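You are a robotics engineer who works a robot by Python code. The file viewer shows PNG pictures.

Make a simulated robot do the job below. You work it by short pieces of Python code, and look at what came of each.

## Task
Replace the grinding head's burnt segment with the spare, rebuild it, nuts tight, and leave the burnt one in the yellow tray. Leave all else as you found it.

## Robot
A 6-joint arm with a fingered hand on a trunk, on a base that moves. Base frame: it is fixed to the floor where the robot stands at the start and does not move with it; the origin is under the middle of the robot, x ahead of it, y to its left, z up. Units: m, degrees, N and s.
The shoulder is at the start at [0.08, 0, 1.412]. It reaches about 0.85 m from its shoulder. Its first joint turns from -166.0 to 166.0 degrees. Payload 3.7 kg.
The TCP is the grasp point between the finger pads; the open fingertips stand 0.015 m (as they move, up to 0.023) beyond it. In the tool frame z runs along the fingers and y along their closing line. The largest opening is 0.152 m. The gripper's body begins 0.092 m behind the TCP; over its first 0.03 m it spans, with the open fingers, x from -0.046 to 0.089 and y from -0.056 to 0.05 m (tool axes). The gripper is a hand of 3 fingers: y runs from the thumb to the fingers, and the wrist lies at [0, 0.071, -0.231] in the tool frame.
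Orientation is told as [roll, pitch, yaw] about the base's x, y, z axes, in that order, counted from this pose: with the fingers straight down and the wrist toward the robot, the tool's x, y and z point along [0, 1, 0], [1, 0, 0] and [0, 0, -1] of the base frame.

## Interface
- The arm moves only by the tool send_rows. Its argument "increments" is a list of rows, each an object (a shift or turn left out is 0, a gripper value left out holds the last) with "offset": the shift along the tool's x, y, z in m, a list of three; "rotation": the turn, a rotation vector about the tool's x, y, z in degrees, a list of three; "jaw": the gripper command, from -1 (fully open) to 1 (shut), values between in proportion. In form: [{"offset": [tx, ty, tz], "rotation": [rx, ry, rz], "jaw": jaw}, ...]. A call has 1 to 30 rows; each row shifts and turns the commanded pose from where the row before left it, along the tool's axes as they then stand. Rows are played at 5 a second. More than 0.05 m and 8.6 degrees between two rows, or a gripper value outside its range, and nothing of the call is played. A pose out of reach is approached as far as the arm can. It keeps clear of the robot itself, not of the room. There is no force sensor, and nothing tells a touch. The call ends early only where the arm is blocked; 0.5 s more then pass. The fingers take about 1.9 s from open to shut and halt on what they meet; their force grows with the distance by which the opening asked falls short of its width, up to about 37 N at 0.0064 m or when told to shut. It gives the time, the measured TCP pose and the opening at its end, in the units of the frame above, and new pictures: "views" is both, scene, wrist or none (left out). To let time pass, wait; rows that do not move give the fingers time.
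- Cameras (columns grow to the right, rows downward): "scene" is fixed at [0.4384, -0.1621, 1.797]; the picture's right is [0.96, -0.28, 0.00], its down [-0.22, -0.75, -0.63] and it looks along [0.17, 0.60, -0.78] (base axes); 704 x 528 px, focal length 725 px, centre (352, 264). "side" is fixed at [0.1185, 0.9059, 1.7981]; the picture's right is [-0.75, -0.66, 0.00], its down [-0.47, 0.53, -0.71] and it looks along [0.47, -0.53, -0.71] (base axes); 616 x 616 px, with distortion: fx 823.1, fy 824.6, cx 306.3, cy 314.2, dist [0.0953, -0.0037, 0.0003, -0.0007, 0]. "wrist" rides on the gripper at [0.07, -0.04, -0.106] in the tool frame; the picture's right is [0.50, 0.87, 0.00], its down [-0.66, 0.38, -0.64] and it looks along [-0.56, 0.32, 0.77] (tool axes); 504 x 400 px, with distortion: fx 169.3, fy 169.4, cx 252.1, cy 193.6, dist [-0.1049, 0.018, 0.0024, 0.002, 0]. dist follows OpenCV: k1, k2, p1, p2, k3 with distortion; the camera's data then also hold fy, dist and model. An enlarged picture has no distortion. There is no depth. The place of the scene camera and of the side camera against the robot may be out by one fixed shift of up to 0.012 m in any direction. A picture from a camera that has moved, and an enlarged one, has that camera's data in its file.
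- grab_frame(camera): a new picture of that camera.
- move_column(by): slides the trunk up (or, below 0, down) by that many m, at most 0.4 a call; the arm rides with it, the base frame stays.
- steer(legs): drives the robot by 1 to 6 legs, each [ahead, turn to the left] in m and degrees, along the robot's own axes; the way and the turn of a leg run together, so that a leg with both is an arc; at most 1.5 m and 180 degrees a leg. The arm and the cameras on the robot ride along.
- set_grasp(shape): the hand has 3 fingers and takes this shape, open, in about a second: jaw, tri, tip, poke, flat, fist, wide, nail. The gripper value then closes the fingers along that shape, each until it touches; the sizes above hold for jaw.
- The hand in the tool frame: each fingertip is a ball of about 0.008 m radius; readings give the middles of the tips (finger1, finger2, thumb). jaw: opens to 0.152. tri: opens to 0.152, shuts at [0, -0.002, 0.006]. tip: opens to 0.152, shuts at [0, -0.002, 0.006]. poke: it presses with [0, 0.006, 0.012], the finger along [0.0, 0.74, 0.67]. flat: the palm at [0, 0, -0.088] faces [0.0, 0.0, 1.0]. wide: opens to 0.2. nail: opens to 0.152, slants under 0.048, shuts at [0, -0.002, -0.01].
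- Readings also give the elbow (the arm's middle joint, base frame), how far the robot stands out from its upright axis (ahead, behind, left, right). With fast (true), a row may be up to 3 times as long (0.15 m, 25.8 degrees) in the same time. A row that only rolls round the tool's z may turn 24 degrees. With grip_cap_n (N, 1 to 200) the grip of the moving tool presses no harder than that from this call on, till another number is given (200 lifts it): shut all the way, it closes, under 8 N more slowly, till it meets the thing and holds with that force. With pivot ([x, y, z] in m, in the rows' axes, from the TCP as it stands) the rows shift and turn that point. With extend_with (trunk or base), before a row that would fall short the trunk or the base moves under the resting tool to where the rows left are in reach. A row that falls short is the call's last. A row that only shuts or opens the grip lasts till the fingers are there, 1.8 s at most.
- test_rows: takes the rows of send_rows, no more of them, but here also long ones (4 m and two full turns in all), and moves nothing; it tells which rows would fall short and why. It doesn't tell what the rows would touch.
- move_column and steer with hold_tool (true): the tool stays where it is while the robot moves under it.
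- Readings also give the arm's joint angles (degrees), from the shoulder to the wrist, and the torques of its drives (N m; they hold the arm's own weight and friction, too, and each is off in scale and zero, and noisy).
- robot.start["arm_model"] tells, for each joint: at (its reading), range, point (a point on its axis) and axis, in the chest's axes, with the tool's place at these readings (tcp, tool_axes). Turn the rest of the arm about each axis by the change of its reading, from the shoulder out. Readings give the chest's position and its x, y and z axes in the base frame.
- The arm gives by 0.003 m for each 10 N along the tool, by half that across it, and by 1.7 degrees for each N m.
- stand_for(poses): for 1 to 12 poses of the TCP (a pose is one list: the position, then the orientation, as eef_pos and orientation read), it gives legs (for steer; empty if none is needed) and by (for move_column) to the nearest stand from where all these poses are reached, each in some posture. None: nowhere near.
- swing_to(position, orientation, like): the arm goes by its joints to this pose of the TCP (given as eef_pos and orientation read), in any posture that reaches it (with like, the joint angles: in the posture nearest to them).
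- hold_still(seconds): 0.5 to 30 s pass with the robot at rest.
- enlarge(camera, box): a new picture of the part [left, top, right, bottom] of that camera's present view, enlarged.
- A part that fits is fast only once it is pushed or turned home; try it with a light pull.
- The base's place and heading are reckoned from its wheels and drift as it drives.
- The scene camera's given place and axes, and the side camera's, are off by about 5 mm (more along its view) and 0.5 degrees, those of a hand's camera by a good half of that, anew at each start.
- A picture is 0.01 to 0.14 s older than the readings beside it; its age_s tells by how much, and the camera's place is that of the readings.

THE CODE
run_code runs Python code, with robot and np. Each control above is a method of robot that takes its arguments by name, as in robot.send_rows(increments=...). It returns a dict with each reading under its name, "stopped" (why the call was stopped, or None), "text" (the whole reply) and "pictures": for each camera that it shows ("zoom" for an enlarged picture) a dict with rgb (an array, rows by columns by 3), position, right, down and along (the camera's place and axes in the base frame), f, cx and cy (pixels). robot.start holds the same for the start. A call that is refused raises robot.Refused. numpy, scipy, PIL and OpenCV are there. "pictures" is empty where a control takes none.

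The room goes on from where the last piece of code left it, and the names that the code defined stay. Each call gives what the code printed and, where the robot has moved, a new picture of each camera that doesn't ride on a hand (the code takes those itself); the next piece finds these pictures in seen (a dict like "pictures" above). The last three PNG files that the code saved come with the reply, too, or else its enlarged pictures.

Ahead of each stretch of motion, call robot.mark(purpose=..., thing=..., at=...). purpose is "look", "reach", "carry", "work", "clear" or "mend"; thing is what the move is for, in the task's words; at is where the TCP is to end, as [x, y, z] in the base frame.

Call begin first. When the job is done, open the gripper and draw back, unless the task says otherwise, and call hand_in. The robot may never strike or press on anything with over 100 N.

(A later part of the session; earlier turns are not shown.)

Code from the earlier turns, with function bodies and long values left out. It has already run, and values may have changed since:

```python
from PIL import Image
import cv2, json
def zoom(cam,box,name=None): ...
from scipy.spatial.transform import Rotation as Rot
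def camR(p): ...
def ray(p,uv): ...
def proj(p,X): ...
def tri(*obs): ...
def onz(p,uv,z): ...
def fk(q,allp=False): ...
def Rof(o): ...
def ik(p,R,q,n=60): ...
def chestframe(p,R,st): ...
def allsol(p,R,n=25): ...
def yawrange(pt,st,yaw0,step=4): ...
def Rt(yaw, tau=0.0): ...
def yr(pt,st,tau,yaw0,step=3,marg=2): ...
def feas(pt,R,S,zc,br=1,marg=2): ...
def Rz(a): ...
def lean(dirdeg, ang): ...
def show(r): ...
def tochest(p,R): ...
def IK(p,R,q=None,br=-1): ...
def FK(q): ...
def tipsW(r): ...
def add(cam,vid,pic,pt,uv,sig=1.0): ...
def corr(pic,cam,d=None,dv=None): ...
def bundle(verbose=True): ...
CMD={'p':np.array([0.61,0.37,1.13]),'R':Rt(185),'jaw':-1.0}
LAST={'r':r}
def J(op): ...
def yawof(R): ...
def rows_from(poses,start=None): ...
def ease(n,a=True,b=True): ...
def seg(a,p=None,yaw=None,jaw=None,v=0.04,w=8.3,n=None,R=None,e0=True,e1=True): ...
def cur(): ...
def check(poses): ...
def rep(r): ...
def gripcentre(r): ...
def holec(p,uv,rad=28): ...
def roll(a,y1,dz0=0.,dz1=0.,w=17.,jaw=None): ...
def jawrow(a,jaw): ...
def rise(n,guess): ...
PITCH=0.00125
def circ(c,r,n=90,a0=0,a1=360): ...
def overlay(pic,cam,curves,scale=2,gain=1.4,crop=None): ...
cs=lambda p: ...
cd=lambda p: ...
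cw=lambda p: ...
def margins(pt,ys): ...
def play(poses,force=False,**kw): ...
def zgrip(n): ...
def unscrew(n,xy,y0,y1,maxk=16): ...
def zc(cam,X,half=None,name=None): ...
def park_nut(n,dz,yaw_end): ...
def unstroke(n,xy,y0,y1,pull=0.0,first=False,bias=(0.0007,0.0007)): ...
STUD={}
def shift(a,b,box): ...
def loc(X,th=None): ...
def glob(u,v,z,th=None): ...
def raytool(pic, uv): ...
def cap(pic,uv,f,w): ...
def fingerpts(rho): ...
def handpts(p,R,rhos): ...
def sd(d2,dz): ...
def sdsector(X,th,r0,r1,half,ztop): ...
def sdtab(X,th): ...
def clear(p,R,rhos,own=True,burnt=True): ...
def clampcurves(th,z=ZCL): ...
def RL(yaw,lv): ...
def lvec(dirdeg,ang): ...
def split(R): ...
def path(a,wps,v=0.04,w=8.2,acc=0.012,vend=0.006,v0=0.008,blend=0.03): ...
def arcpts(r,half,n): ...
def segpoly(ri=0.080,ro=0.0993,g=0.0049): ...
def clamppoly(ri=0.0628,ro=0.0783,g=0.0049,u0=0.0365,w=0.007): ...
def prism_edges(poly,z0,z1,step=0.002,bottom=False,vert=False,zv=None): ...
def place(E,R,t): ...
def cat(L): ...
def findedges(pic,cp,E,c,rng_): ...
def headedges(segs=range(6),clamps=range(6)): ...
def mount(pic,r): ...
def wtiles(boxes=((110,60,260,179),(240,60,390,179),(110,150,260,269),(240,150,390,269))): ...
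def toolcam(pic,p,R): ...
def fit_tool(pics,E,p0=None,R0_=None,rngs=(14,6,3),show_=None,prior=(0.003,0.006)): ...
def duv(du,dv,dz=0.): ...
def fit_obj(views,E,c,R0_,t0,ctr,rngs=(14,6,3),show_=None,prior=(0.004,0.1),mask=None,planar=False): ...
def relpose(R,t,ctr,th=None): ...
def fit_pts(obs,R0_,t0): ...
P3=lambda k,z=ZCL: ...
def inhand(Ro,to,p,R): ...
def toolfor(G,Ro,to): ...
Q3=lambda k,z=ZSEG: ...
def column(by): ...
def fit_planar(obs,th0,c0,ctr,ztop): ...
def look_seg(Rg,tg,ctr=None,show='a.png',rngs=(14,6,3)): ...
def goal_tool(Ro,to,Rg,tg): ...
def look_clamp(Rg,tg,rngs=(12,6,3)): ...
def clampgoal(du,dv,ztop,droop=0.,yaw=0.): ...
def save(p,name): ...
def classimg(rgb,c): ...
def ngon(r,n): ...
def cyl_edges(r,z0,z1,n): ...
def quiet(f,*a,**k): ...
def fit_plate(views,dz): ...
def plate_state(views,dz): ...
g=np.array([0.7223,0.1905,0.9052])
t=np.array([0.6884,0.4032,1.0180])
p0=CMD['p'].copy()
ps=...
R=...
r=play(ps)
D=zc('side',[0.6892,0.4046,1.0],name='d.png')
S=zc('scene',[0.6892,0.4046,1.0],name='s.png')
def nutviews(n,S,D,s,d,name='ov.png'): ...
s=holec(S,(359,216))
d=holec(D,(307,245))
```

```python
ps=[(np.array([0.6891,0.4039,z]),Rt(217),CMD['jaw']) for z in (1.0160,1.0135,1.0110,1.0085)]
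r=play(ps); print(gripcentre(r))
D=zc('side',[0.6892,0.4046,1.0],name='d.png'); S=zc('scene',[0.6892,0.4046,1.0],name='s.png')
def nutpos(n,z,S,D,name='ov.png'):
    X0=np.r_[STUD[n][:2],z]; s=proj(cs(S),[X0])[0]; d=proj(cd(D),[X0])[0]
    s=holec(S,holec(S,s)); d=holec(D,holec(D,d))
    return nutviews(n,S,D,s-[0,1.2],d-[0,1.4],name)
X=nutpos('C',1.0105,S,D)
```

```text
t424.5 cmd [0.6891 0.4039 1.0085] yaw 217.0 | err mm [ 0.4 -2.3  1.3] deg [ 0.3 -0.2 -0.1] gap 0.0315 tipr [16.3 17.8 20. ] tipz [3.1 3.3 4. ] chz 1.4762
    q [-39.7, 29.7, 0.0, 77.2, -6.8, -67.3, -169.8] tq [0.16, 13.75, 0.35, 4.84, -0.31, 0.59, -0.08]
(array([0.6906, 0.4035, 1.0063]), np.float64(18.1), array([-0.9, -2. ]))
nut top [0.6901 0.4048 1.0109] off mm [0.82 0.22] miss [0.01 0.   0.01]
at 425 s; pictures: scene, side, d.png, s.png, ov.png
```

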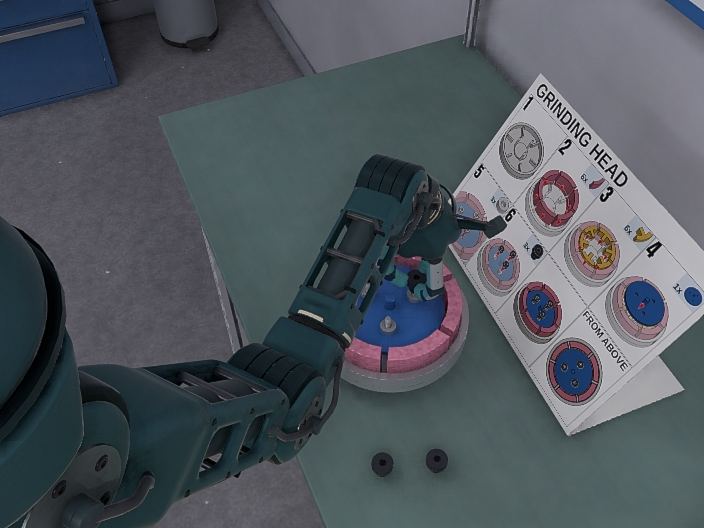

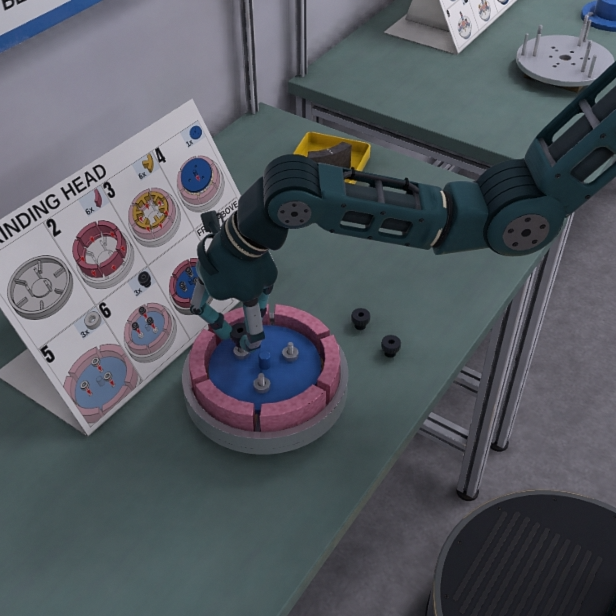

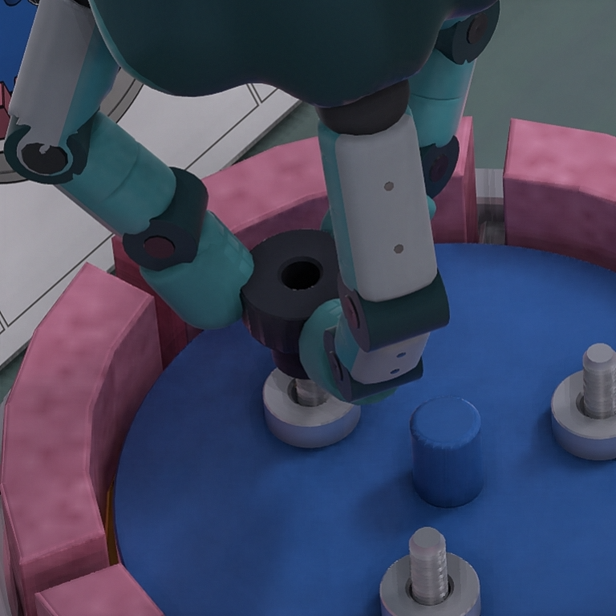

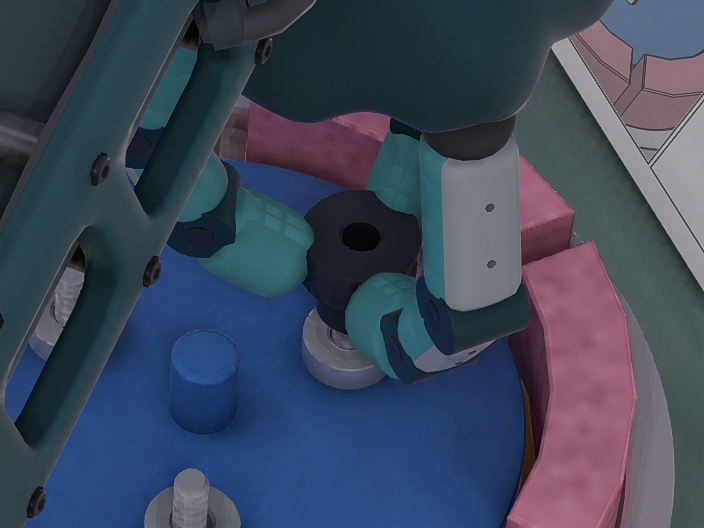

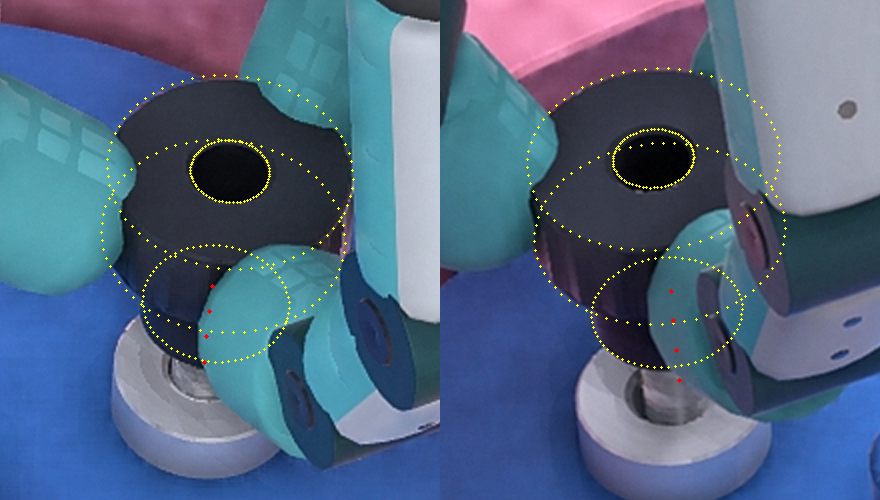

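```python
ps=[(np.array([0.6885,0.4038,z]),Rt(217),CMD['jaw']) for z in (1.0060,1.0038,1.0020,1.0010)]
r=play(ps); print(gripcentre(r))
D=zc('side',[0.6892,0.4046,1.0],name='d.png'); S=zc('scene',[0.6892,0.4046,1.0],name='s.png')
X=nutpos('C',1.004,S,D); print(rise('C',5.0)[:2])
```

```text
t425.8 cmd [0.6885 0.4038 1.001 ] yaw 217.0 | err mm [-0.1 -0.7  0.6] deg [ 0.4 -0.2 -0.1] gap 0.0315 tipr [16.3 17.8 20. ] tipz [3.1 3.3 4. ] chz 1.4765
    q [-39.7, 29.5, 0.0, 76.0, -6.9, -65.7, -169.6] tq [0.72, 13.98, 0.94, 4.55, -0.54, 1.0, -0.15]
(array([0.6895, 0.405 , 0.9982]), np.float64(18.1), array([-0.9, -2. ]))
nut top [0.6892 0.4045 1.0039] off mm [-0.02 -0.08] miss [-0. -0. -0.]
(np.float64(5.11), np.float64(-1.1))
at 426 s; pictures: scene, side, d.png, s.png, ov.png
```

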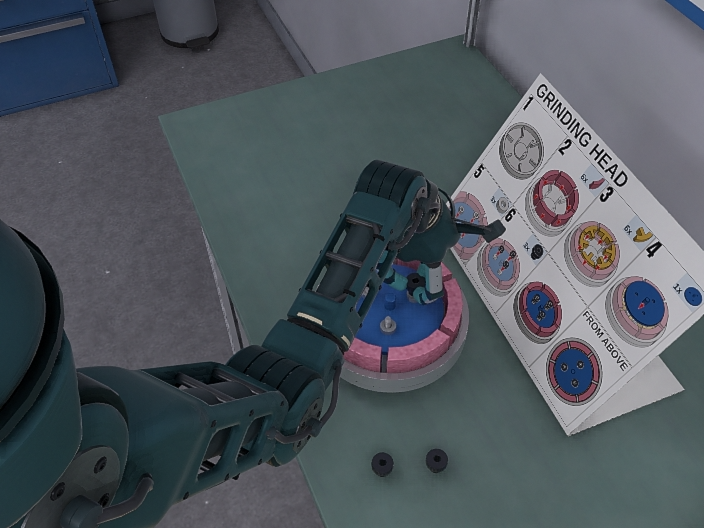

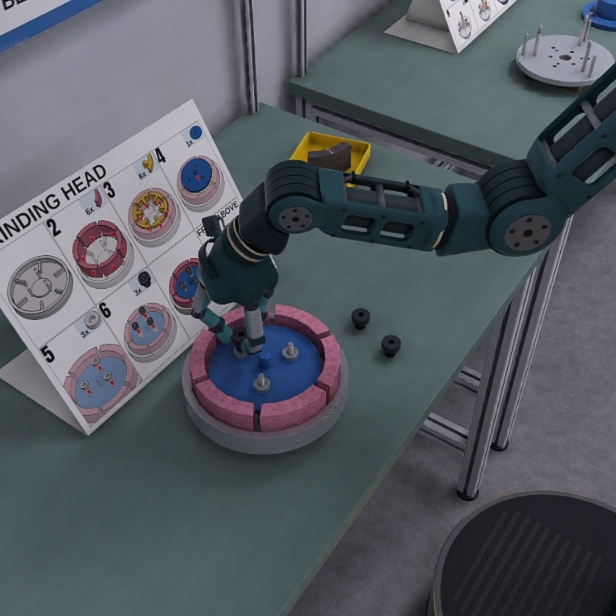

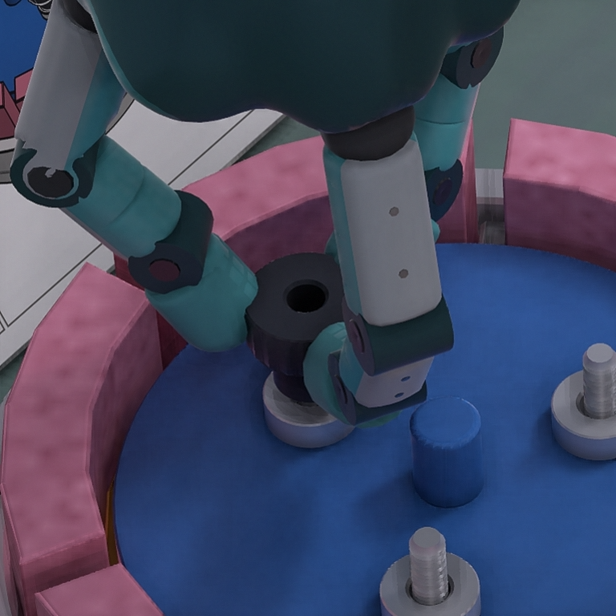

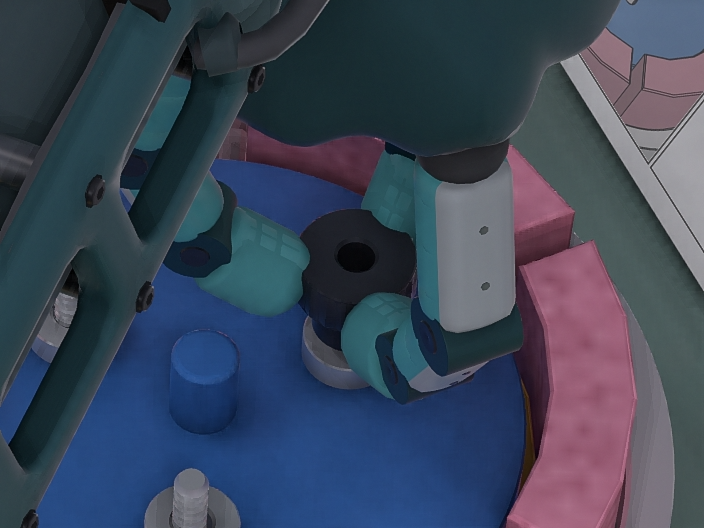

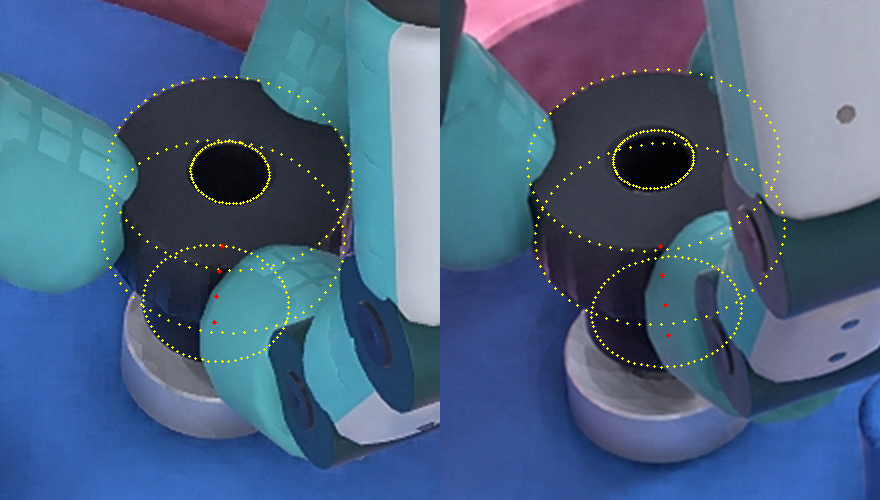

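```python
XY={'A':(0.6375,0.3645),'B':(0.6288,0.4293),'C':(0.6895,0.4045)}
YR={'A':(217,121),'B':(222,117),'C':(217,125)}
RISE={}; DOWN={}
def regrip(a,n,rs,up=0.0):
    y0,y1=YR[n]; g=np.array([*XY[n],max(1.0013,0.9993+rs)])
    ps=[(a[0]+[0,0,up],a[1],J(0.036))]
    if up: ps+=[ps[-1]]
    ps+=roll(ps[-1],y0,dz0=max(0,g[2]-ps[-1][0][2]))
    ps[-1]=(g,ps[-1][1],ps[-1][2]); ps+=jawrow(ps[-1],J(0.018)); return ps
def report(n,r):
    ex=RISE[n]*1000; h=rise(n,ex); e=(np.array(r['eef_pos'])-CMD['p'])*1000; gc=gripcentre(r)
    print(f"t{r['time_s']} turned {DOWN[n]} expect {ex:.2f} rise {h[0]} du {h[1]} err {np.round(e,1)} grip {gc[0]} {gc[1:]} gap {r['finger_gap']} chz {r['chest position'][2]}"); return h
def firststroke(n,off,r0,press=0.0004):
    y0,y1=YR[n]; y0=yawof(CMD['R']); p=CMD['p'].copy(); off=np.r_[off,0]; ax=p+CMD['R']@off; d=(y0-y1)/360*PITCH
    k=int(np.ceil((y0-y1)/7.6))+1; ps=[]
    for s in ease(k):
        R=Rt(y0+(y1-y0)*s); ps.append((ax-R@off-[0,0,d*s+press*min(1,4*s)],R,CMD['jaw']))
    RISE[n]=r0-d; DOWN[n]=y0-y1
    ps+=regrip(ps[-1],n,RISE[n],up=0.0018)
    print(len(ps),check(ps)); r=play(ps,quiet=True); return report(n,r)
robot.mark(purpose='work',thing='nut, screwed down tight',at=[0.6895,0.4045,1.0013])
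h=firststroke('C',(-0.0003,-0.0014),0.0051)
save(h[2],'d.png'); W=zoom('wrist',[202,120,302,199],'w.png')
```

```text
24 (2.3, 22, array([ -40.,   30.,    0.,   75.,   -7.,  -66., -170.]))
t431.6 turned 92.0 expect 4.78 rise 4.92 du -1.1 err [ 0.5 -1.3  0.5] grip [0.6912 0.4048 1.0016] (np.float64(17.7), array([-0.5, -1.9])) gap 0.0323 chz 1.4765
at 432 s; pictures: scene, side, d.png, w.png
```

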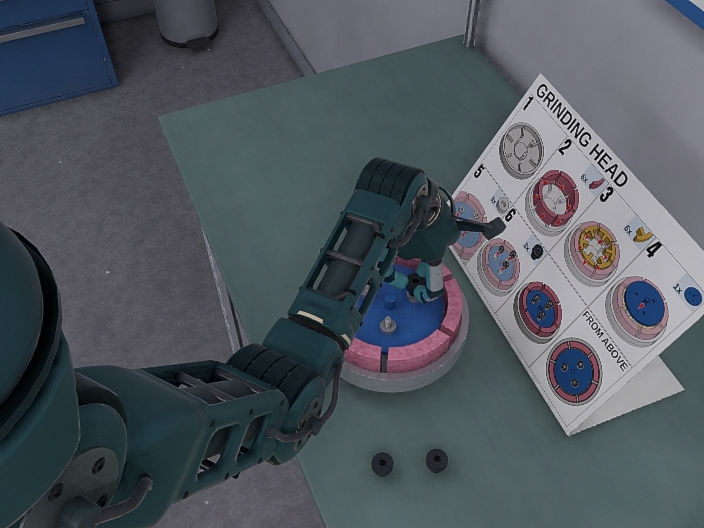

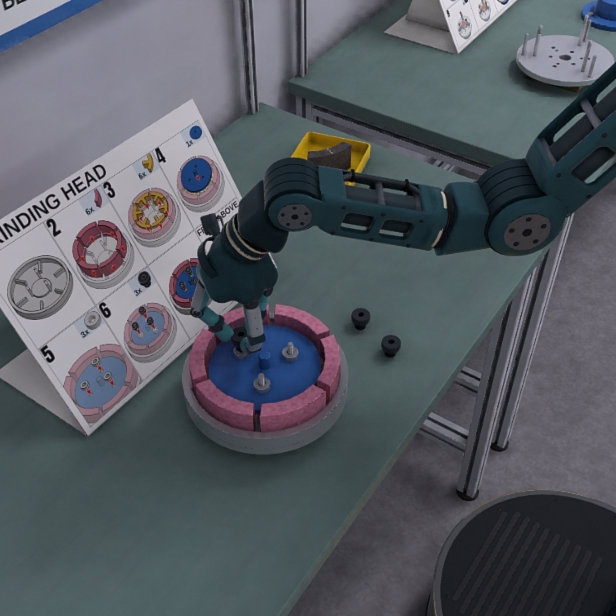

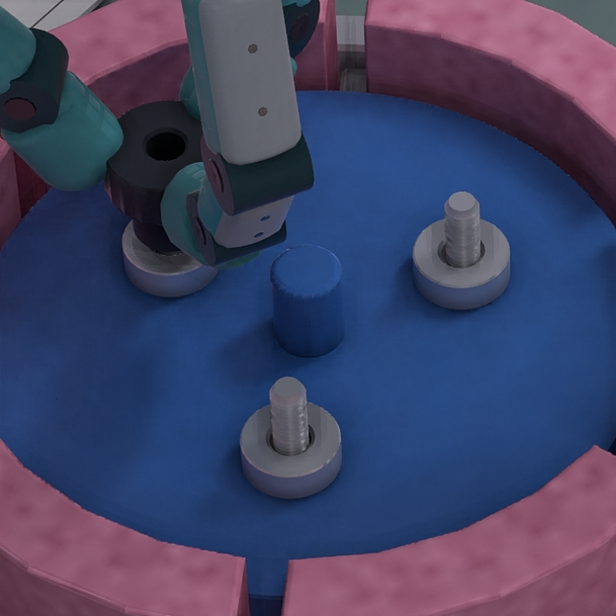

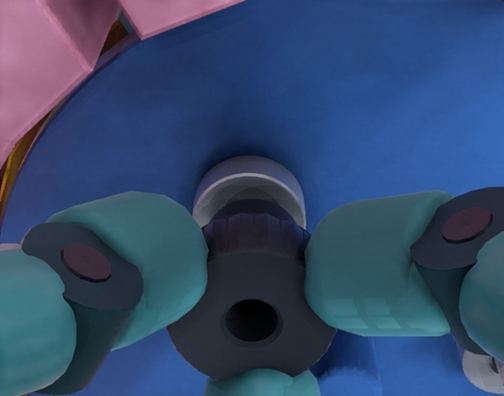

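```python
def stroke(n,press=0.0003,w=17):
    y0,y1=YR[n]; d=(y0-y1)/360*PITCH
    ps=roll(cur(),y1,dz0=-d/2-press,dz1=-d/2,w=w)
    RISE[n]=max(0,RISE[n]-d); DOWN[n]+=y0-y1
    rg=regrip(ps[-1],n,RISE[n]); 
    ps+=rg; r=play(ps,quiet=True); return report(n,r)
for k in range(3):
    h=stroke('C')
save(h[2],'d.png')
```

```text
t435.7 turned 184.0 expect 4.46 rise 4.92 du -0.7 err [1.8 1.3 1.3] grip [0.6913 0.4068 1.0019] (np.float64(17.9), array([-0.9, -0.6])) gap 0.0323 chz 1.4769
t440.0 turned 276.0 expect 4.14 rise 4.68 du -0.7 err [1.4 1.  1.9] grip [0.6903 0.4072 1.0021] (np.float64(18.5), array([-1.7, -0.5])) gap 0.0331 chz 1.4772
t444.3 turned 368.0 expect 3.82 rise 4.53 du -0.7 err [1.8 0.4 2.1] grip [0.6911 0.4055 1.0024] (np.float64(17.4), array([-0.6, -0.2])) gap 0.0334 chz 1.4755
at 444 s; pictures: scene, side, d.png
```

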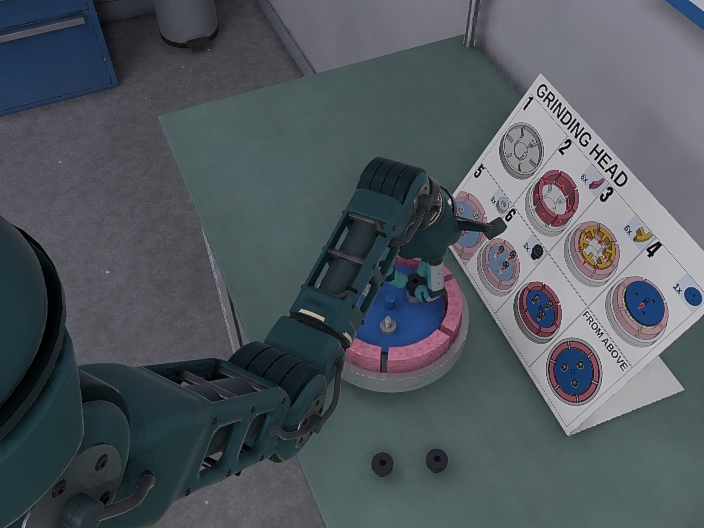

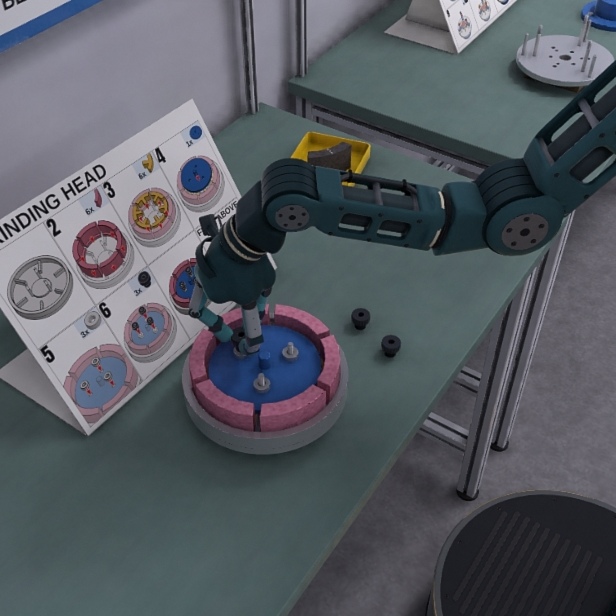

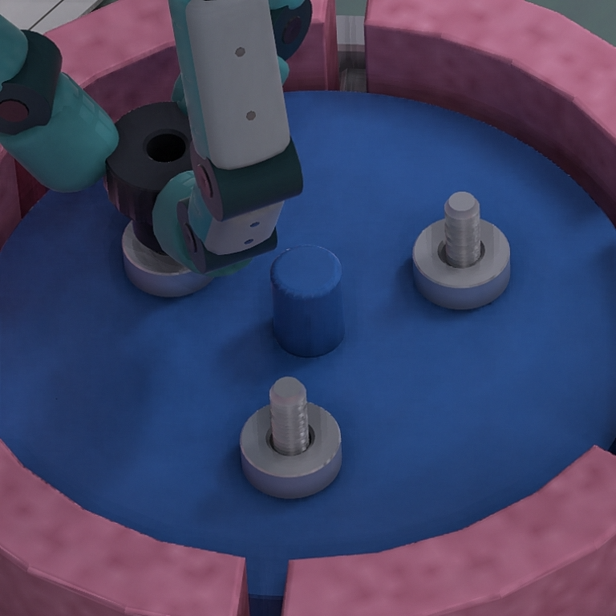

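```python
W=zoom('wrist',[202,120,302,199],'w0.png')
XY['C']=(0.6888,0.4042)
RISE['C']=0.0045
def regrip(a,n,rs,up=0.0):
    y0,y1=YR[n]; g=np.array([*XY[n],max(1.0008,0.9978+rs)])
    ps=[(a[0]+[0,0,up],a[1],J(0.036))]
    if up: ps+=[ps[-1]]
    ps+=roll(ps[-1],y0,dz0=max(0,g[2]-ps[-1][0][2]))
    ps[-1]=(g,ps[-1][1],ps[-1][2]); ps+=jawrow(ps[-1],J(0.018)); return ps
for k in range(2):
    h=stroke('C')
save(h[2],'d.png'); W=zoom('wrist',[202,120,302,199],'w.png')
```

```text
t448.5 turned 460.0 expect 4.18 rise 4.4 du -0.6 err [ 2.6 -0.9  1.5] grip [0.6905 0.4056 1.0003] (np.float64(17.9), array([-2.4, -0.7])) gap 0.0319 chz 1.4766
t452.8 turned 552.0 expect 3.86 rise 4.24 du -0.5 err [ 3.5 -2.3  1. ] grip [0.6915 0.4038 0.9998] (np.float64(18.1), array([-2. , -0.5])) gap 0.0327 chz 1.4765
at 453 s; pictures: scene, side, w0.png, d.png, w.png
```

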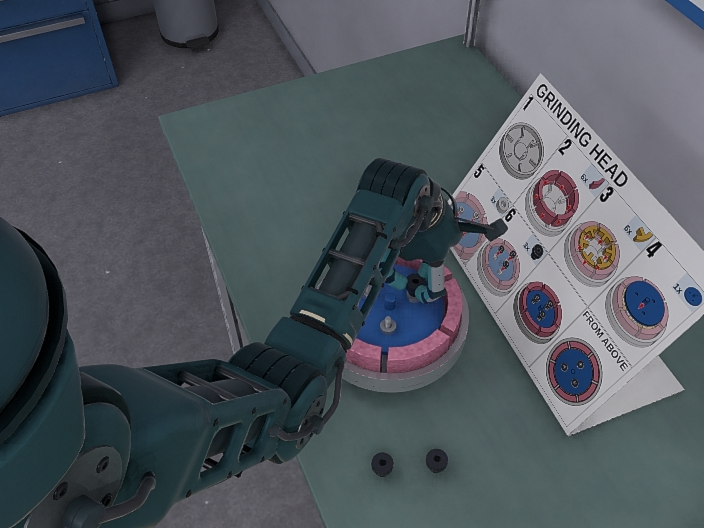

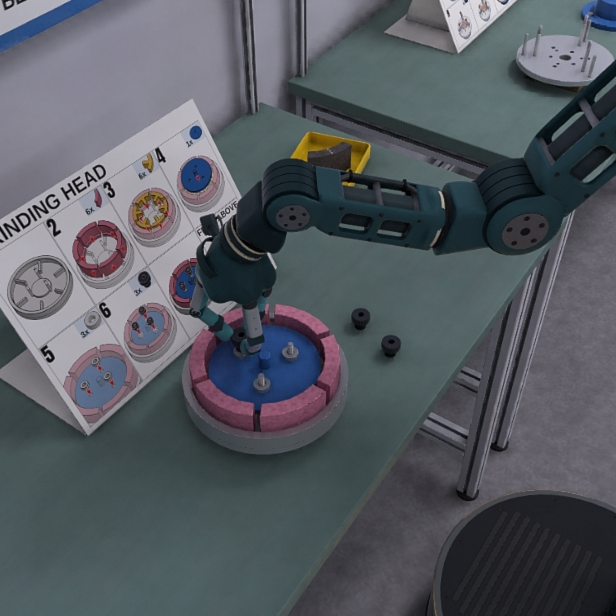

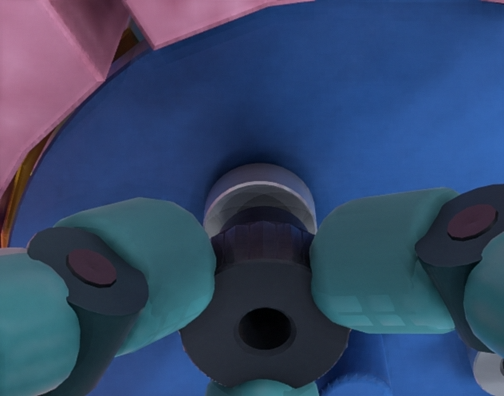

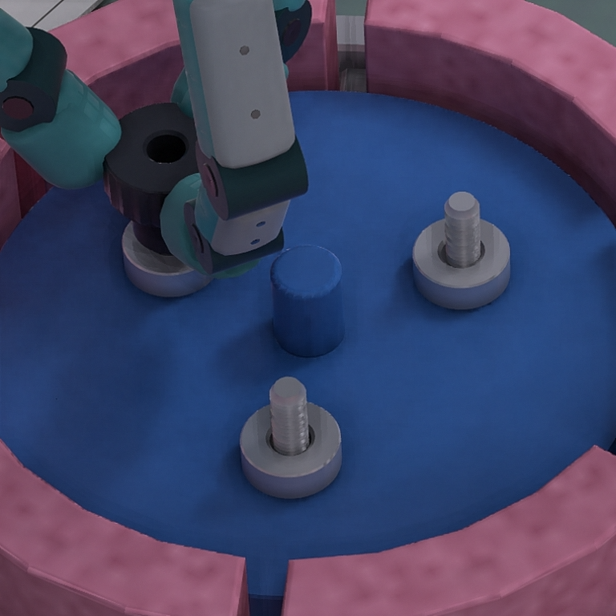

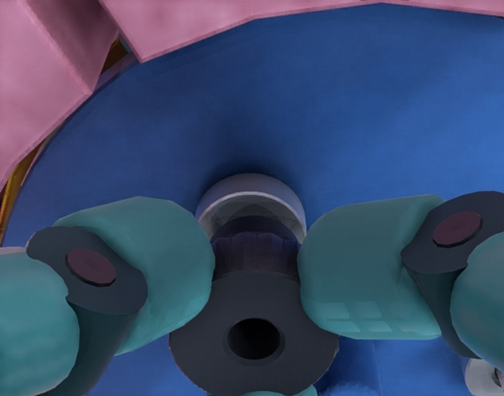

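```python
n='C'; RISE[n]=0.00424
Sa=zc('scene',[0.6892,0.4046,1.0]); 
def hs(S,z): 
    X0=np.r_[STUD[n][:2],z]; s=proj(cs(S),[X0])[0]; s=holec(S,holec(S,s)); return s
print('scene hole before',hs(Sa,1.003))
y0,y1=YR[n]; d=(y0-y1)/360*PITCH
r=play(roll(cur(),y1,dz0=-d/2-0.0003,dz1=-d/2)); print(gripcentre(r))
h=rise(n,4.0); print(h[:2]); save(h[2],'d.png')
Sb=zc('scene',[0.6892,0.4046,1.0],name='s.png'); print('scene hole after',hs(Sb,1.003))
W=zoom('wrist',[202,120,302,199],'w.png')
```

```text
scene hole before [355.0745 259.295 ]
t454.6 cmd [0.6888 0.4042 1.001 ] yaw 125.0 | err mm [-1.9 -2.2  1.6] deg [0.2 0.  0.3] gap 0.0327 tipr [16.2 20.8 18.5] tipz [2.6 3.6 2.2] chz 1.477
    q [-45.7, 52.3, 0.0, 31.7, -37.8, -96.3, -72.7] tq [0.05, 18.39, 0.74, 4.17, -0.78, 0.63, 0.33]
(array([0.6892, 0.4034, 0.9998]), np.float64(18.6), array([-2.7, -0.1]))
(np.float64(3.78), np.float64(-1.2))
scene hole after [356.7194 255.6935]
at 455 s; pictures: scene, side, d.png, s.png, w.png
```

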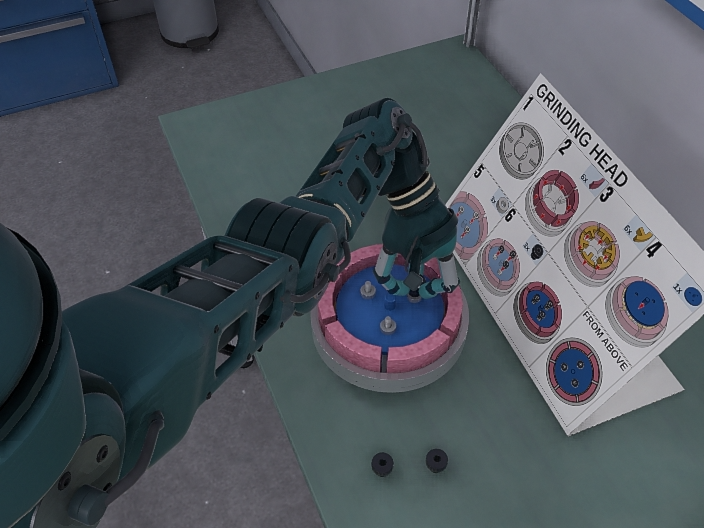

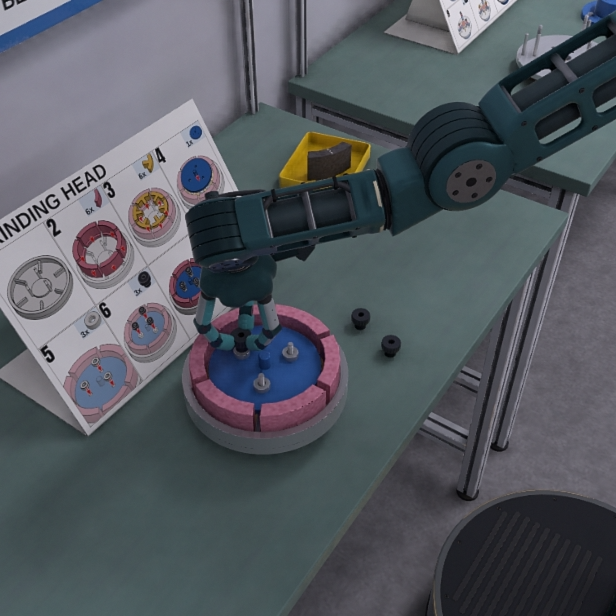

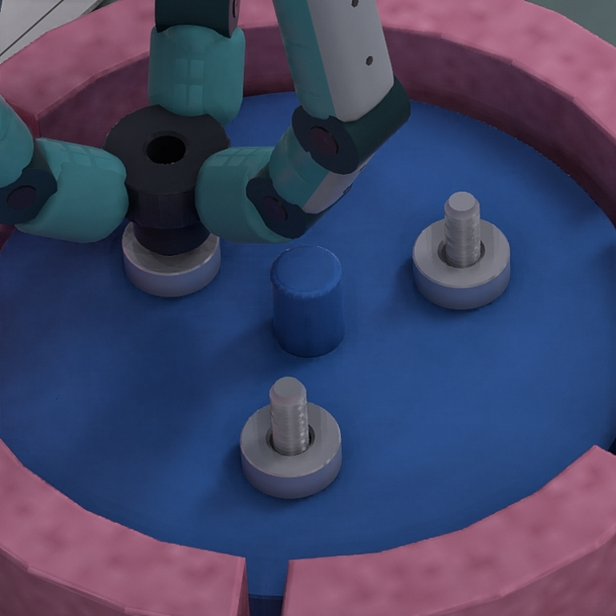

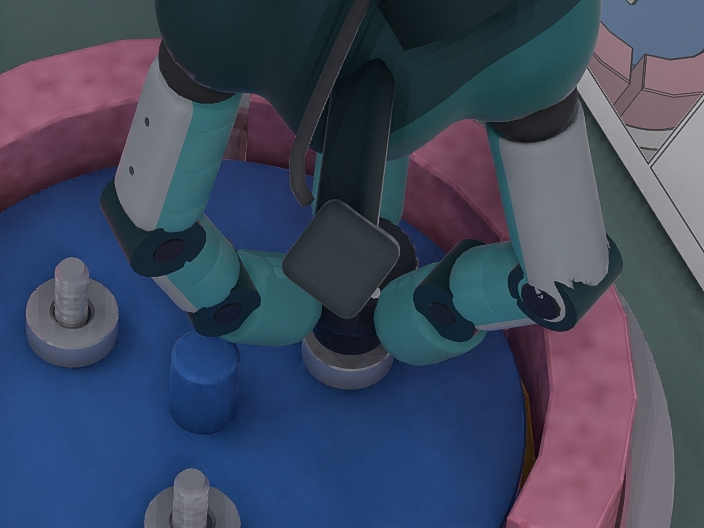

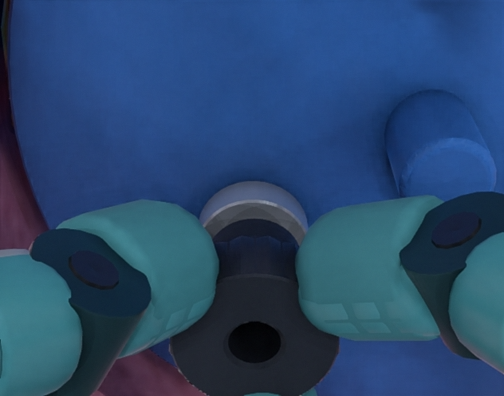

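```python
RISE[n]=0.0039; DOWN[n]+=92
ps=jawrow(cur(),J(0.040)); ps+=roll(ps[-1],217,dz0=0.0012)
r=play(ps); print(gripcentre(r))
h=rise(n,3.9); print(h[:2]); save(h[2],'d.png')
W=zoom('wrist',[202,120,302,199],'w.png')
```

```text
t457.3 cmd [0.6888 0.4042 1.0022] yaw 217.0 | err mm [ 2.3 -2.7  1.3] deg [-0.1  0.   0.1] gap 0.0379 tipr [17.6 23.9 20.1] tipz [1.6 3.8 2.9] chz 1.476
    q [-39.5, 30.0, 0.0, 75.5, -6.7, -66.1, -170.1] tq [-1.29, 14.78, 0.27, 4.13, 0.54, 0.5, 0.19]
(array([0.6887, 0.4042, 1.0007]), np.float64(20.7), array([-3.6,  0.3]))
(np.float64(3.89), np.float64(-0.6))
at 457 s; pictures: scene, side, d.png, w.png
```

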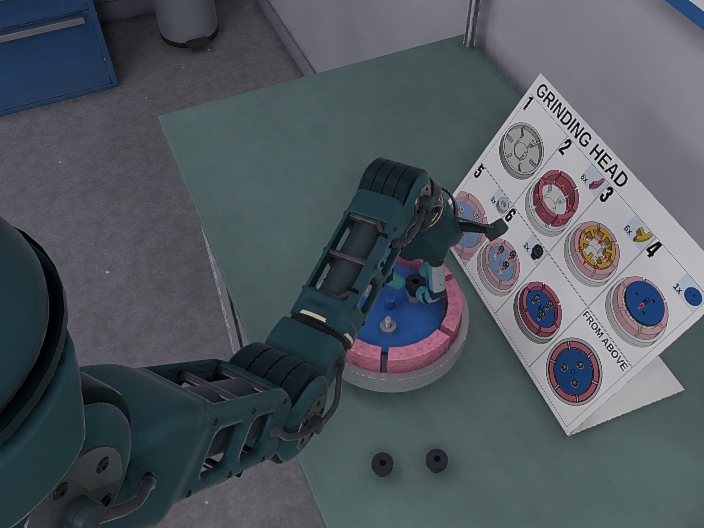

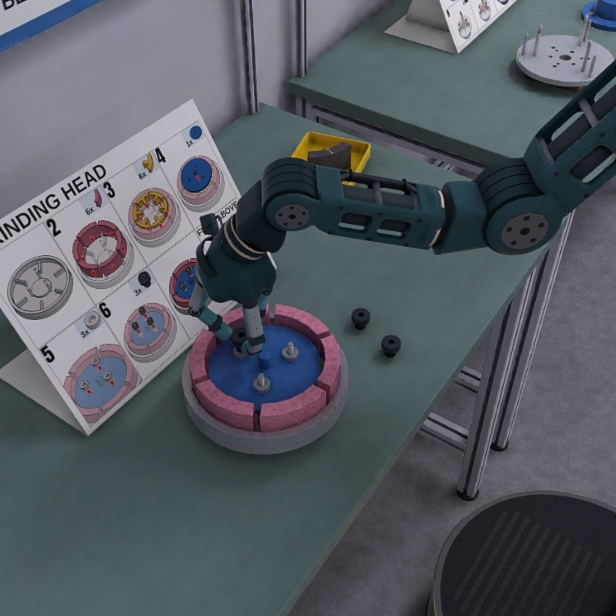

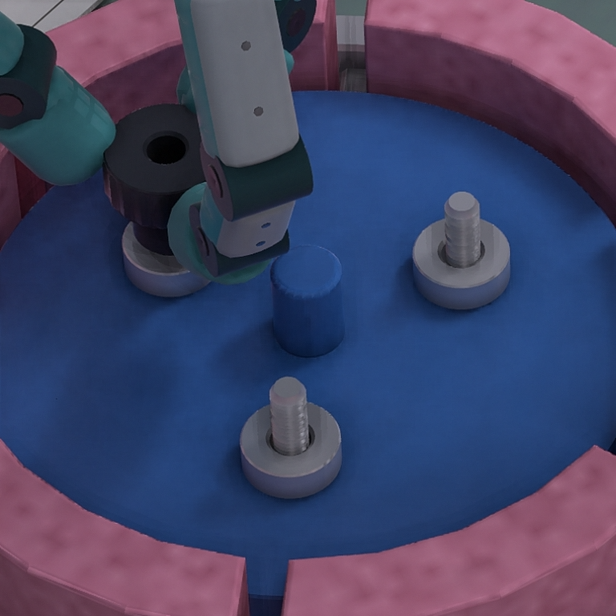

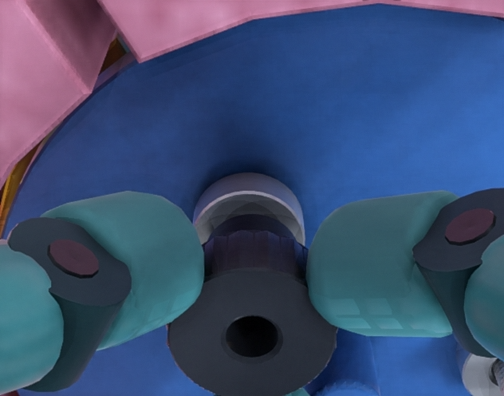

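```python
XY['C']=(0.6893,0.4046)
g=np.array([*XY['C'],1.0028])
r=play([(g,CMD['R'],J(0.047)),(g,CMD['R'],J(0.047))]); print(gripcentre(r))
W=zoom('wrist',[202,120,302,199],'w.png')
```

```text
t458.3 cmd [0.6893 0.4046 1.0028] yaw 217.0 | err mm [ 1.3 -0.8  2. ] deg [-0.1  0.2 -0. ] gap 0.0462 tipr [31.2 30.9 31.3] tipz [5.9 6.2 5.7] chz 1.476
    q [-39.5, 30.1, 0.0, 75.3, -6.7, -66.1, -169.9] tq [-0.24, 15.03, 0.09, 4.43, -0.11, 0.61, 0.0]
(array([0.6908, 0.4037, 0.9989]), np.float64(31.2), array([ 0.2, -0.1]))
at 458 s; pictures: scene, side, w.png
```

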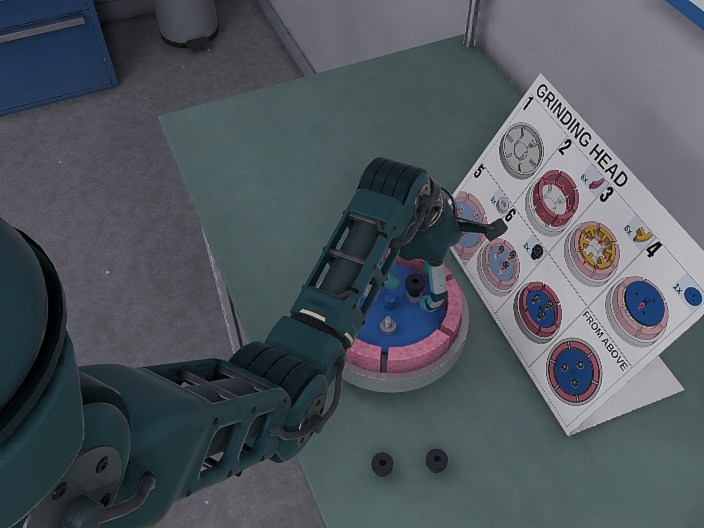

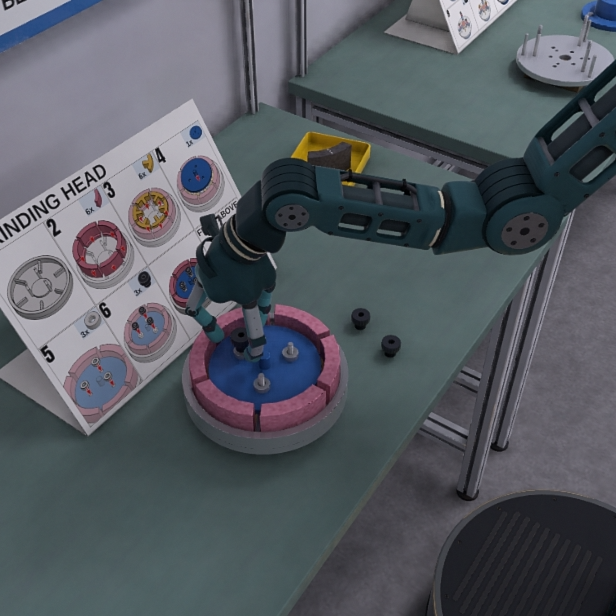

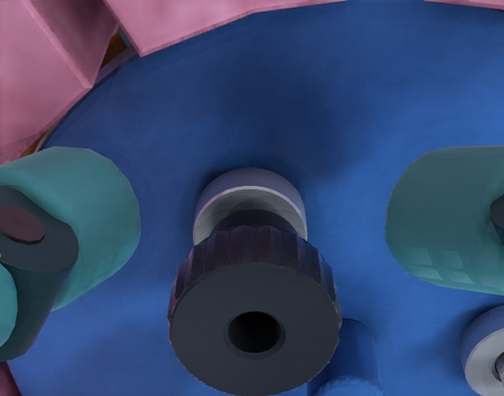

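```python
RISE['C']=0.0039
def zg(n): return max(1.0010,0.9988+RISE[n])
def stroke(n,first=False,press=0.0002,w=17,y1=None,close=0.018,bias=(0,0)):
    y0=YR[n][0]; y1=YR[n][1] if y1 is None else y1; d=(y0-y1)/360*PITCH
    g=np.array([XY[n][0]+bias[0],XY[n][1]+bias[1],zg(n)])
    if first: ps=jawrow(cur(),J(close))
    else:
        op=max(0.036,LAST['r']['finger_gap']+0.012)
        ps=jawrow(cur(),J(op)); ps+=roll(ps[-1],y0,dz0=max(0,g[2]-CMD['p'][2]))
        ps[-1]=(g,ps[-1][1],ps[-1][2]); ps+=jawrow(ps[-1],J(close))
    dd=min(d,RISE[n])
    ps+=roll(ps[-1],y1,dz0=-dd/2-press,dz1=-dd/2,w=w)
    RISE[n]=max(0,RISE[n]-d); DOWN[n]+=y0-y1
    r=play(ps,quiet=True); h=report(n,r)
    er=np.degrees(Rot.from_matrix(Rof(r['orientation'])@CMD['R'].T).as_rotvec()); print('    rot err',np.round(er,1),'tq',r['joint torques'],'tips',r['fingertips'])
    return h
h=stroke('C',first=True); h=stroke('C'); h=stroke('C')
save(h[2],'d.png'); W=zoom('wrist',[202,120,302,199],'w.png')
```

```text
t460.9 turned 736.0 expect 3.58 rise 3.48 du -1.2 err [-2.7 -0.9  0.4] grip [0.6883 0.406  0.9985] (np.float64(17.9), array([-2.7,  0.9])) gap 0.0261 chz 1.4758
    rot err [ 0.2 -0.2  0.1] tq [0.38, 21.64, 0.31, 5.1, -1.06, 0.6, 0.37] tips [[0.0135, 0.0084, 0.0039], [-0.0177, 0.0106, 0.0048], [0.0, -0.0168, 0.0039]]
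t466.4 turned 828.0 expect 3.26 rise 3.14 du -1.1 err [-2.2 -1.   0.7] grip [0.6888 0.4058 0.9984] (np.float64(17.9), array([-2.7,  0.9])) gap 0.0251 chz 1.4758
    rot err [-0.2 -0.2  0. ] tq [1.08, 19.74, 0.27, 5.05, -1.02, 0.84, 0.49] tips [[0.0135, 0.0084, 0.0039], [-0.0177, 0.0106, 0.0048], [0.0, -0.0168, 0.0039]]
t472.2 turned 920.0 expect 2.94 rise 2.87 du -1.0 err [ 0.  -3.  -0.2] grip [0.691  0.4039 0.9971] (np.float64(17.9), array([-2.7,  0.9])) gap 0.0262 chz 1.4758
    rot err [-0.1 -0.1  0. ] tq [0.24, 19.81, 0.28, 4.36, -1.06, 0.38, 0.23] tips [[0.0135, 0.0084, 0.0039], [-0.0177, 0.0106, 0.0048], [0.0, -0.0168, 0.0039]]
at 472 s; pictures: scene, side, d.png, w.png
```

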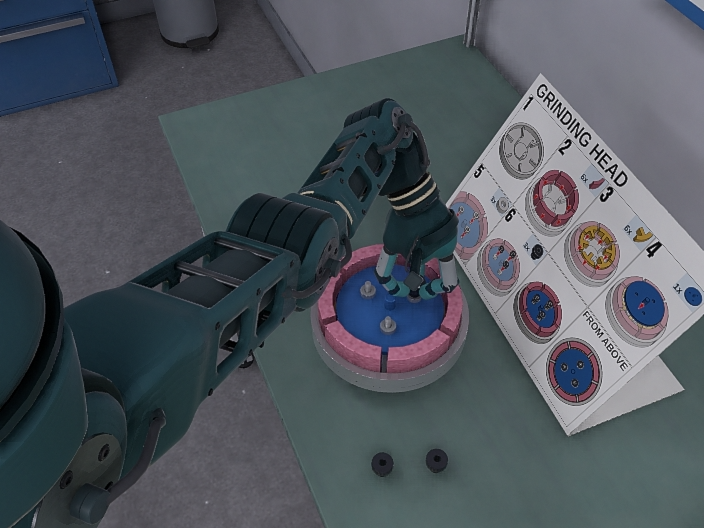

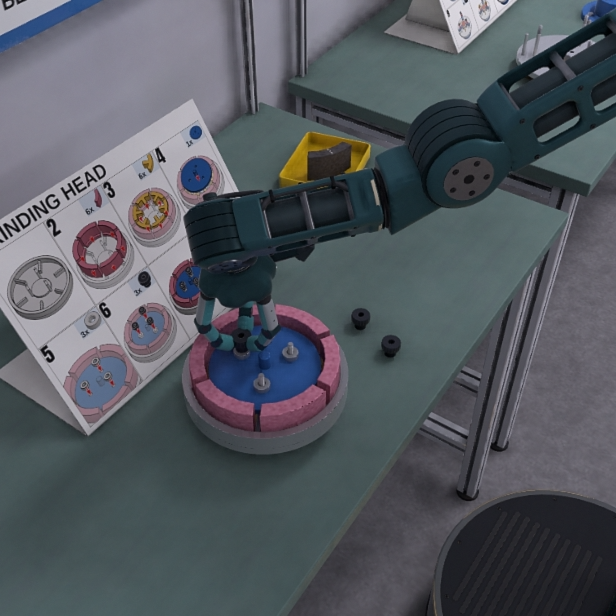

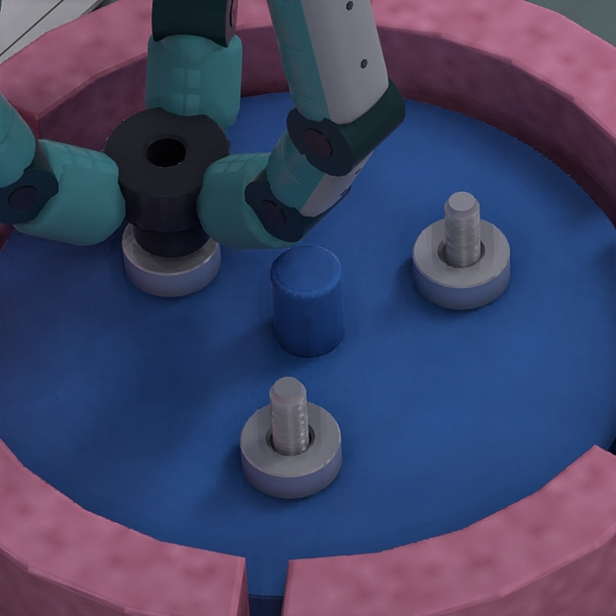

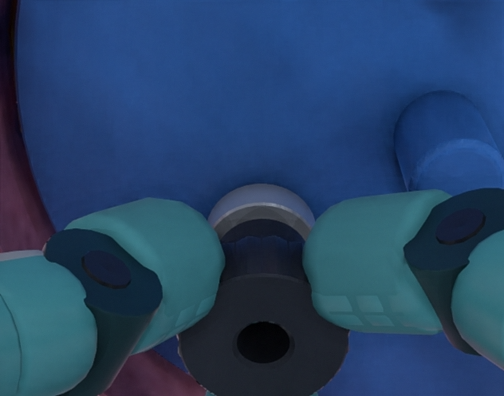

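```python
def stroke(n,first=False,press=0.0002,w=17,y1=None,close=0.018,bias=(-0.0008,0.0008),verbose=False):
    y0=YR[n][0]; y1=YR[n][1] if y1 is None else y1; d=(y0-y1)/360*PITCH
    g=np.array([XY[n][0]+bias[0],XY[n][1]+bias[1],zg(n)])
    if first: ps=jawrow(cur(),J(close)); b=np.zeros(3)
    else:
        op=max(0.036,LAST['r']['finger_gap']+0.012); b=np.r_[bias,0]
        ps=jawrow(cur(),J(op)); ps+=roll(ps[-1],y0,dz0=max(0,g[2]-CMD['p'][2]))
        ps[-1]=(g,ps[-1][1],ps[-1][2]); ps+=jawrow(ps[-1],J(close))
    dd=min(d,RISE[n])
    ps+=[(p-b,R,j) for p,R,j in roll(ps[-1],y1,dz0=-dd/2-press,dz1=-dd/2,w=w)]
    RISE[n]=max(0,RISE[n]-d); DOWN[n]+=y0-y1
    r=play(ps,quiet=True); h=report(n,r)
    er=np.degrees(Rot.from_matrix(Rof(r['orientation'])@CMD['R'].T).as_rotvec()); print('    rot err',np.round(er,1),'tq',r['joint torques'],'tips',r['fingertips'] if verbose else '')
    return h
def rundown(n,until=0.75,maxk=16):
    for k in range(maxk):
        h=stroke(n)
        if abs(h[0]-RISE[n]*1000)>0.45: print('odd'); break
        if h[0]<until: break
    return h
h=rundown('C')
save(h[2],'d.png'); W=zoom('wrist',[202,120,302,199],'w.png')
```

```text
t477.6 turned 1012.0 expect 2.62 rise 2.56 du -0.9 err [ 0.  -1.9  0.6] grip [0.6897 0.4049 0.9974] (np.float64(18.5), array([-1.5,  1.6])) gap 0.0256 chz 1.4758
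    rot err [ 0.  -0.4 -0.1] tq [0.31, 19.95, 0.33, 3.92, -1.0, 0.28, 0.31] tips 
t483.9 turned 1104.0 expect 2.30 rise 2.26 du -0.7 err [ 0.4 -1.8  1.1] grip [0.6896 0.4042 0.9976] (np.float64(18.0), array([-0.8,  1.2])) gap 0.0254 chz 1.4758
    rot err [0.2 0.1 0.1] tq [0.33, 17.56, 1.15, 4.06, -0.79, -0.01, 0.13] tips 
t489.3 turned 1196.0 expect 1.98 rise 1.97 du -0.7 err [ 0.4 -0.1 -1.6] grip [0.6895 0.4055 0.9943] (np.float64(17.8), array([-0.4,  1. ])) gap 0.0251 chz 1.4758
    rot err [-0.4 -0.1  0.3] tq [0.48, 21.05, 0.43, 4.9, -1.02, 0.34, 0.25] tips 
t494.8 turned 1288.0 expect 1.66 rise 1.63 du -0.5 err [ 0.7 -2.1 -2.8] grip [0.6898 0.4042 0.9929] (np.float64(17.6), array([-0.8,  1.5])) gap 0.0254 chz 1.4767
    rot err [ 0.1 -0.2  0.1] tq [0.04, 22.38, 0.39, 5.02, -0.77, 1.0, 0.42] tips 
t500.3 turned 1380.0 expect 1.34 rise 1.33 du -0.4 err [ 0.8 -1.6 -3.1] grip [0.6899 0.4047 0.9926] (np.float64(17.6), array([-0.8,  1.5])) gap 0.0244 chz 1.4767
    rot err [-0.3 -0.1  0.1] tq [-0.35, 22.43, 0.47, 5.23, -1.05, 0.98, 0.47] tips 
t505.8 turned 1472.0 expect 1.03 rise 1.02 du -0.4 err [ 0.2 -1.4  0. ] grip [0.6895 0.4041 0.9959] (np.float64(17.6), array([-0.6,  0.8])) gap 0.0243 chz 1.4756
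    rot err [-0.2 -0.   0.1] tq [0.47, 20.42, 0.24, 4.2, -1.01, 0.36, 0.29] tips 
t511.2 turned 1564.0 expect 0.71 rise 0.72 du -0.4 err [ 0.2 -1.4  0.3] grip [0.6897 0.4046 0.9963] (np.float64(17.9), array([-1.,  1.])) gap 0.0251 chz 1.4766
    rot err [-0.5 -0.3  0.3] tq [-0.4, 20.18, 0.54, 4.41, -0.75, 0.76, 0.33] tips
at 511 s; pictures: scene, side, d.png, w.png
```

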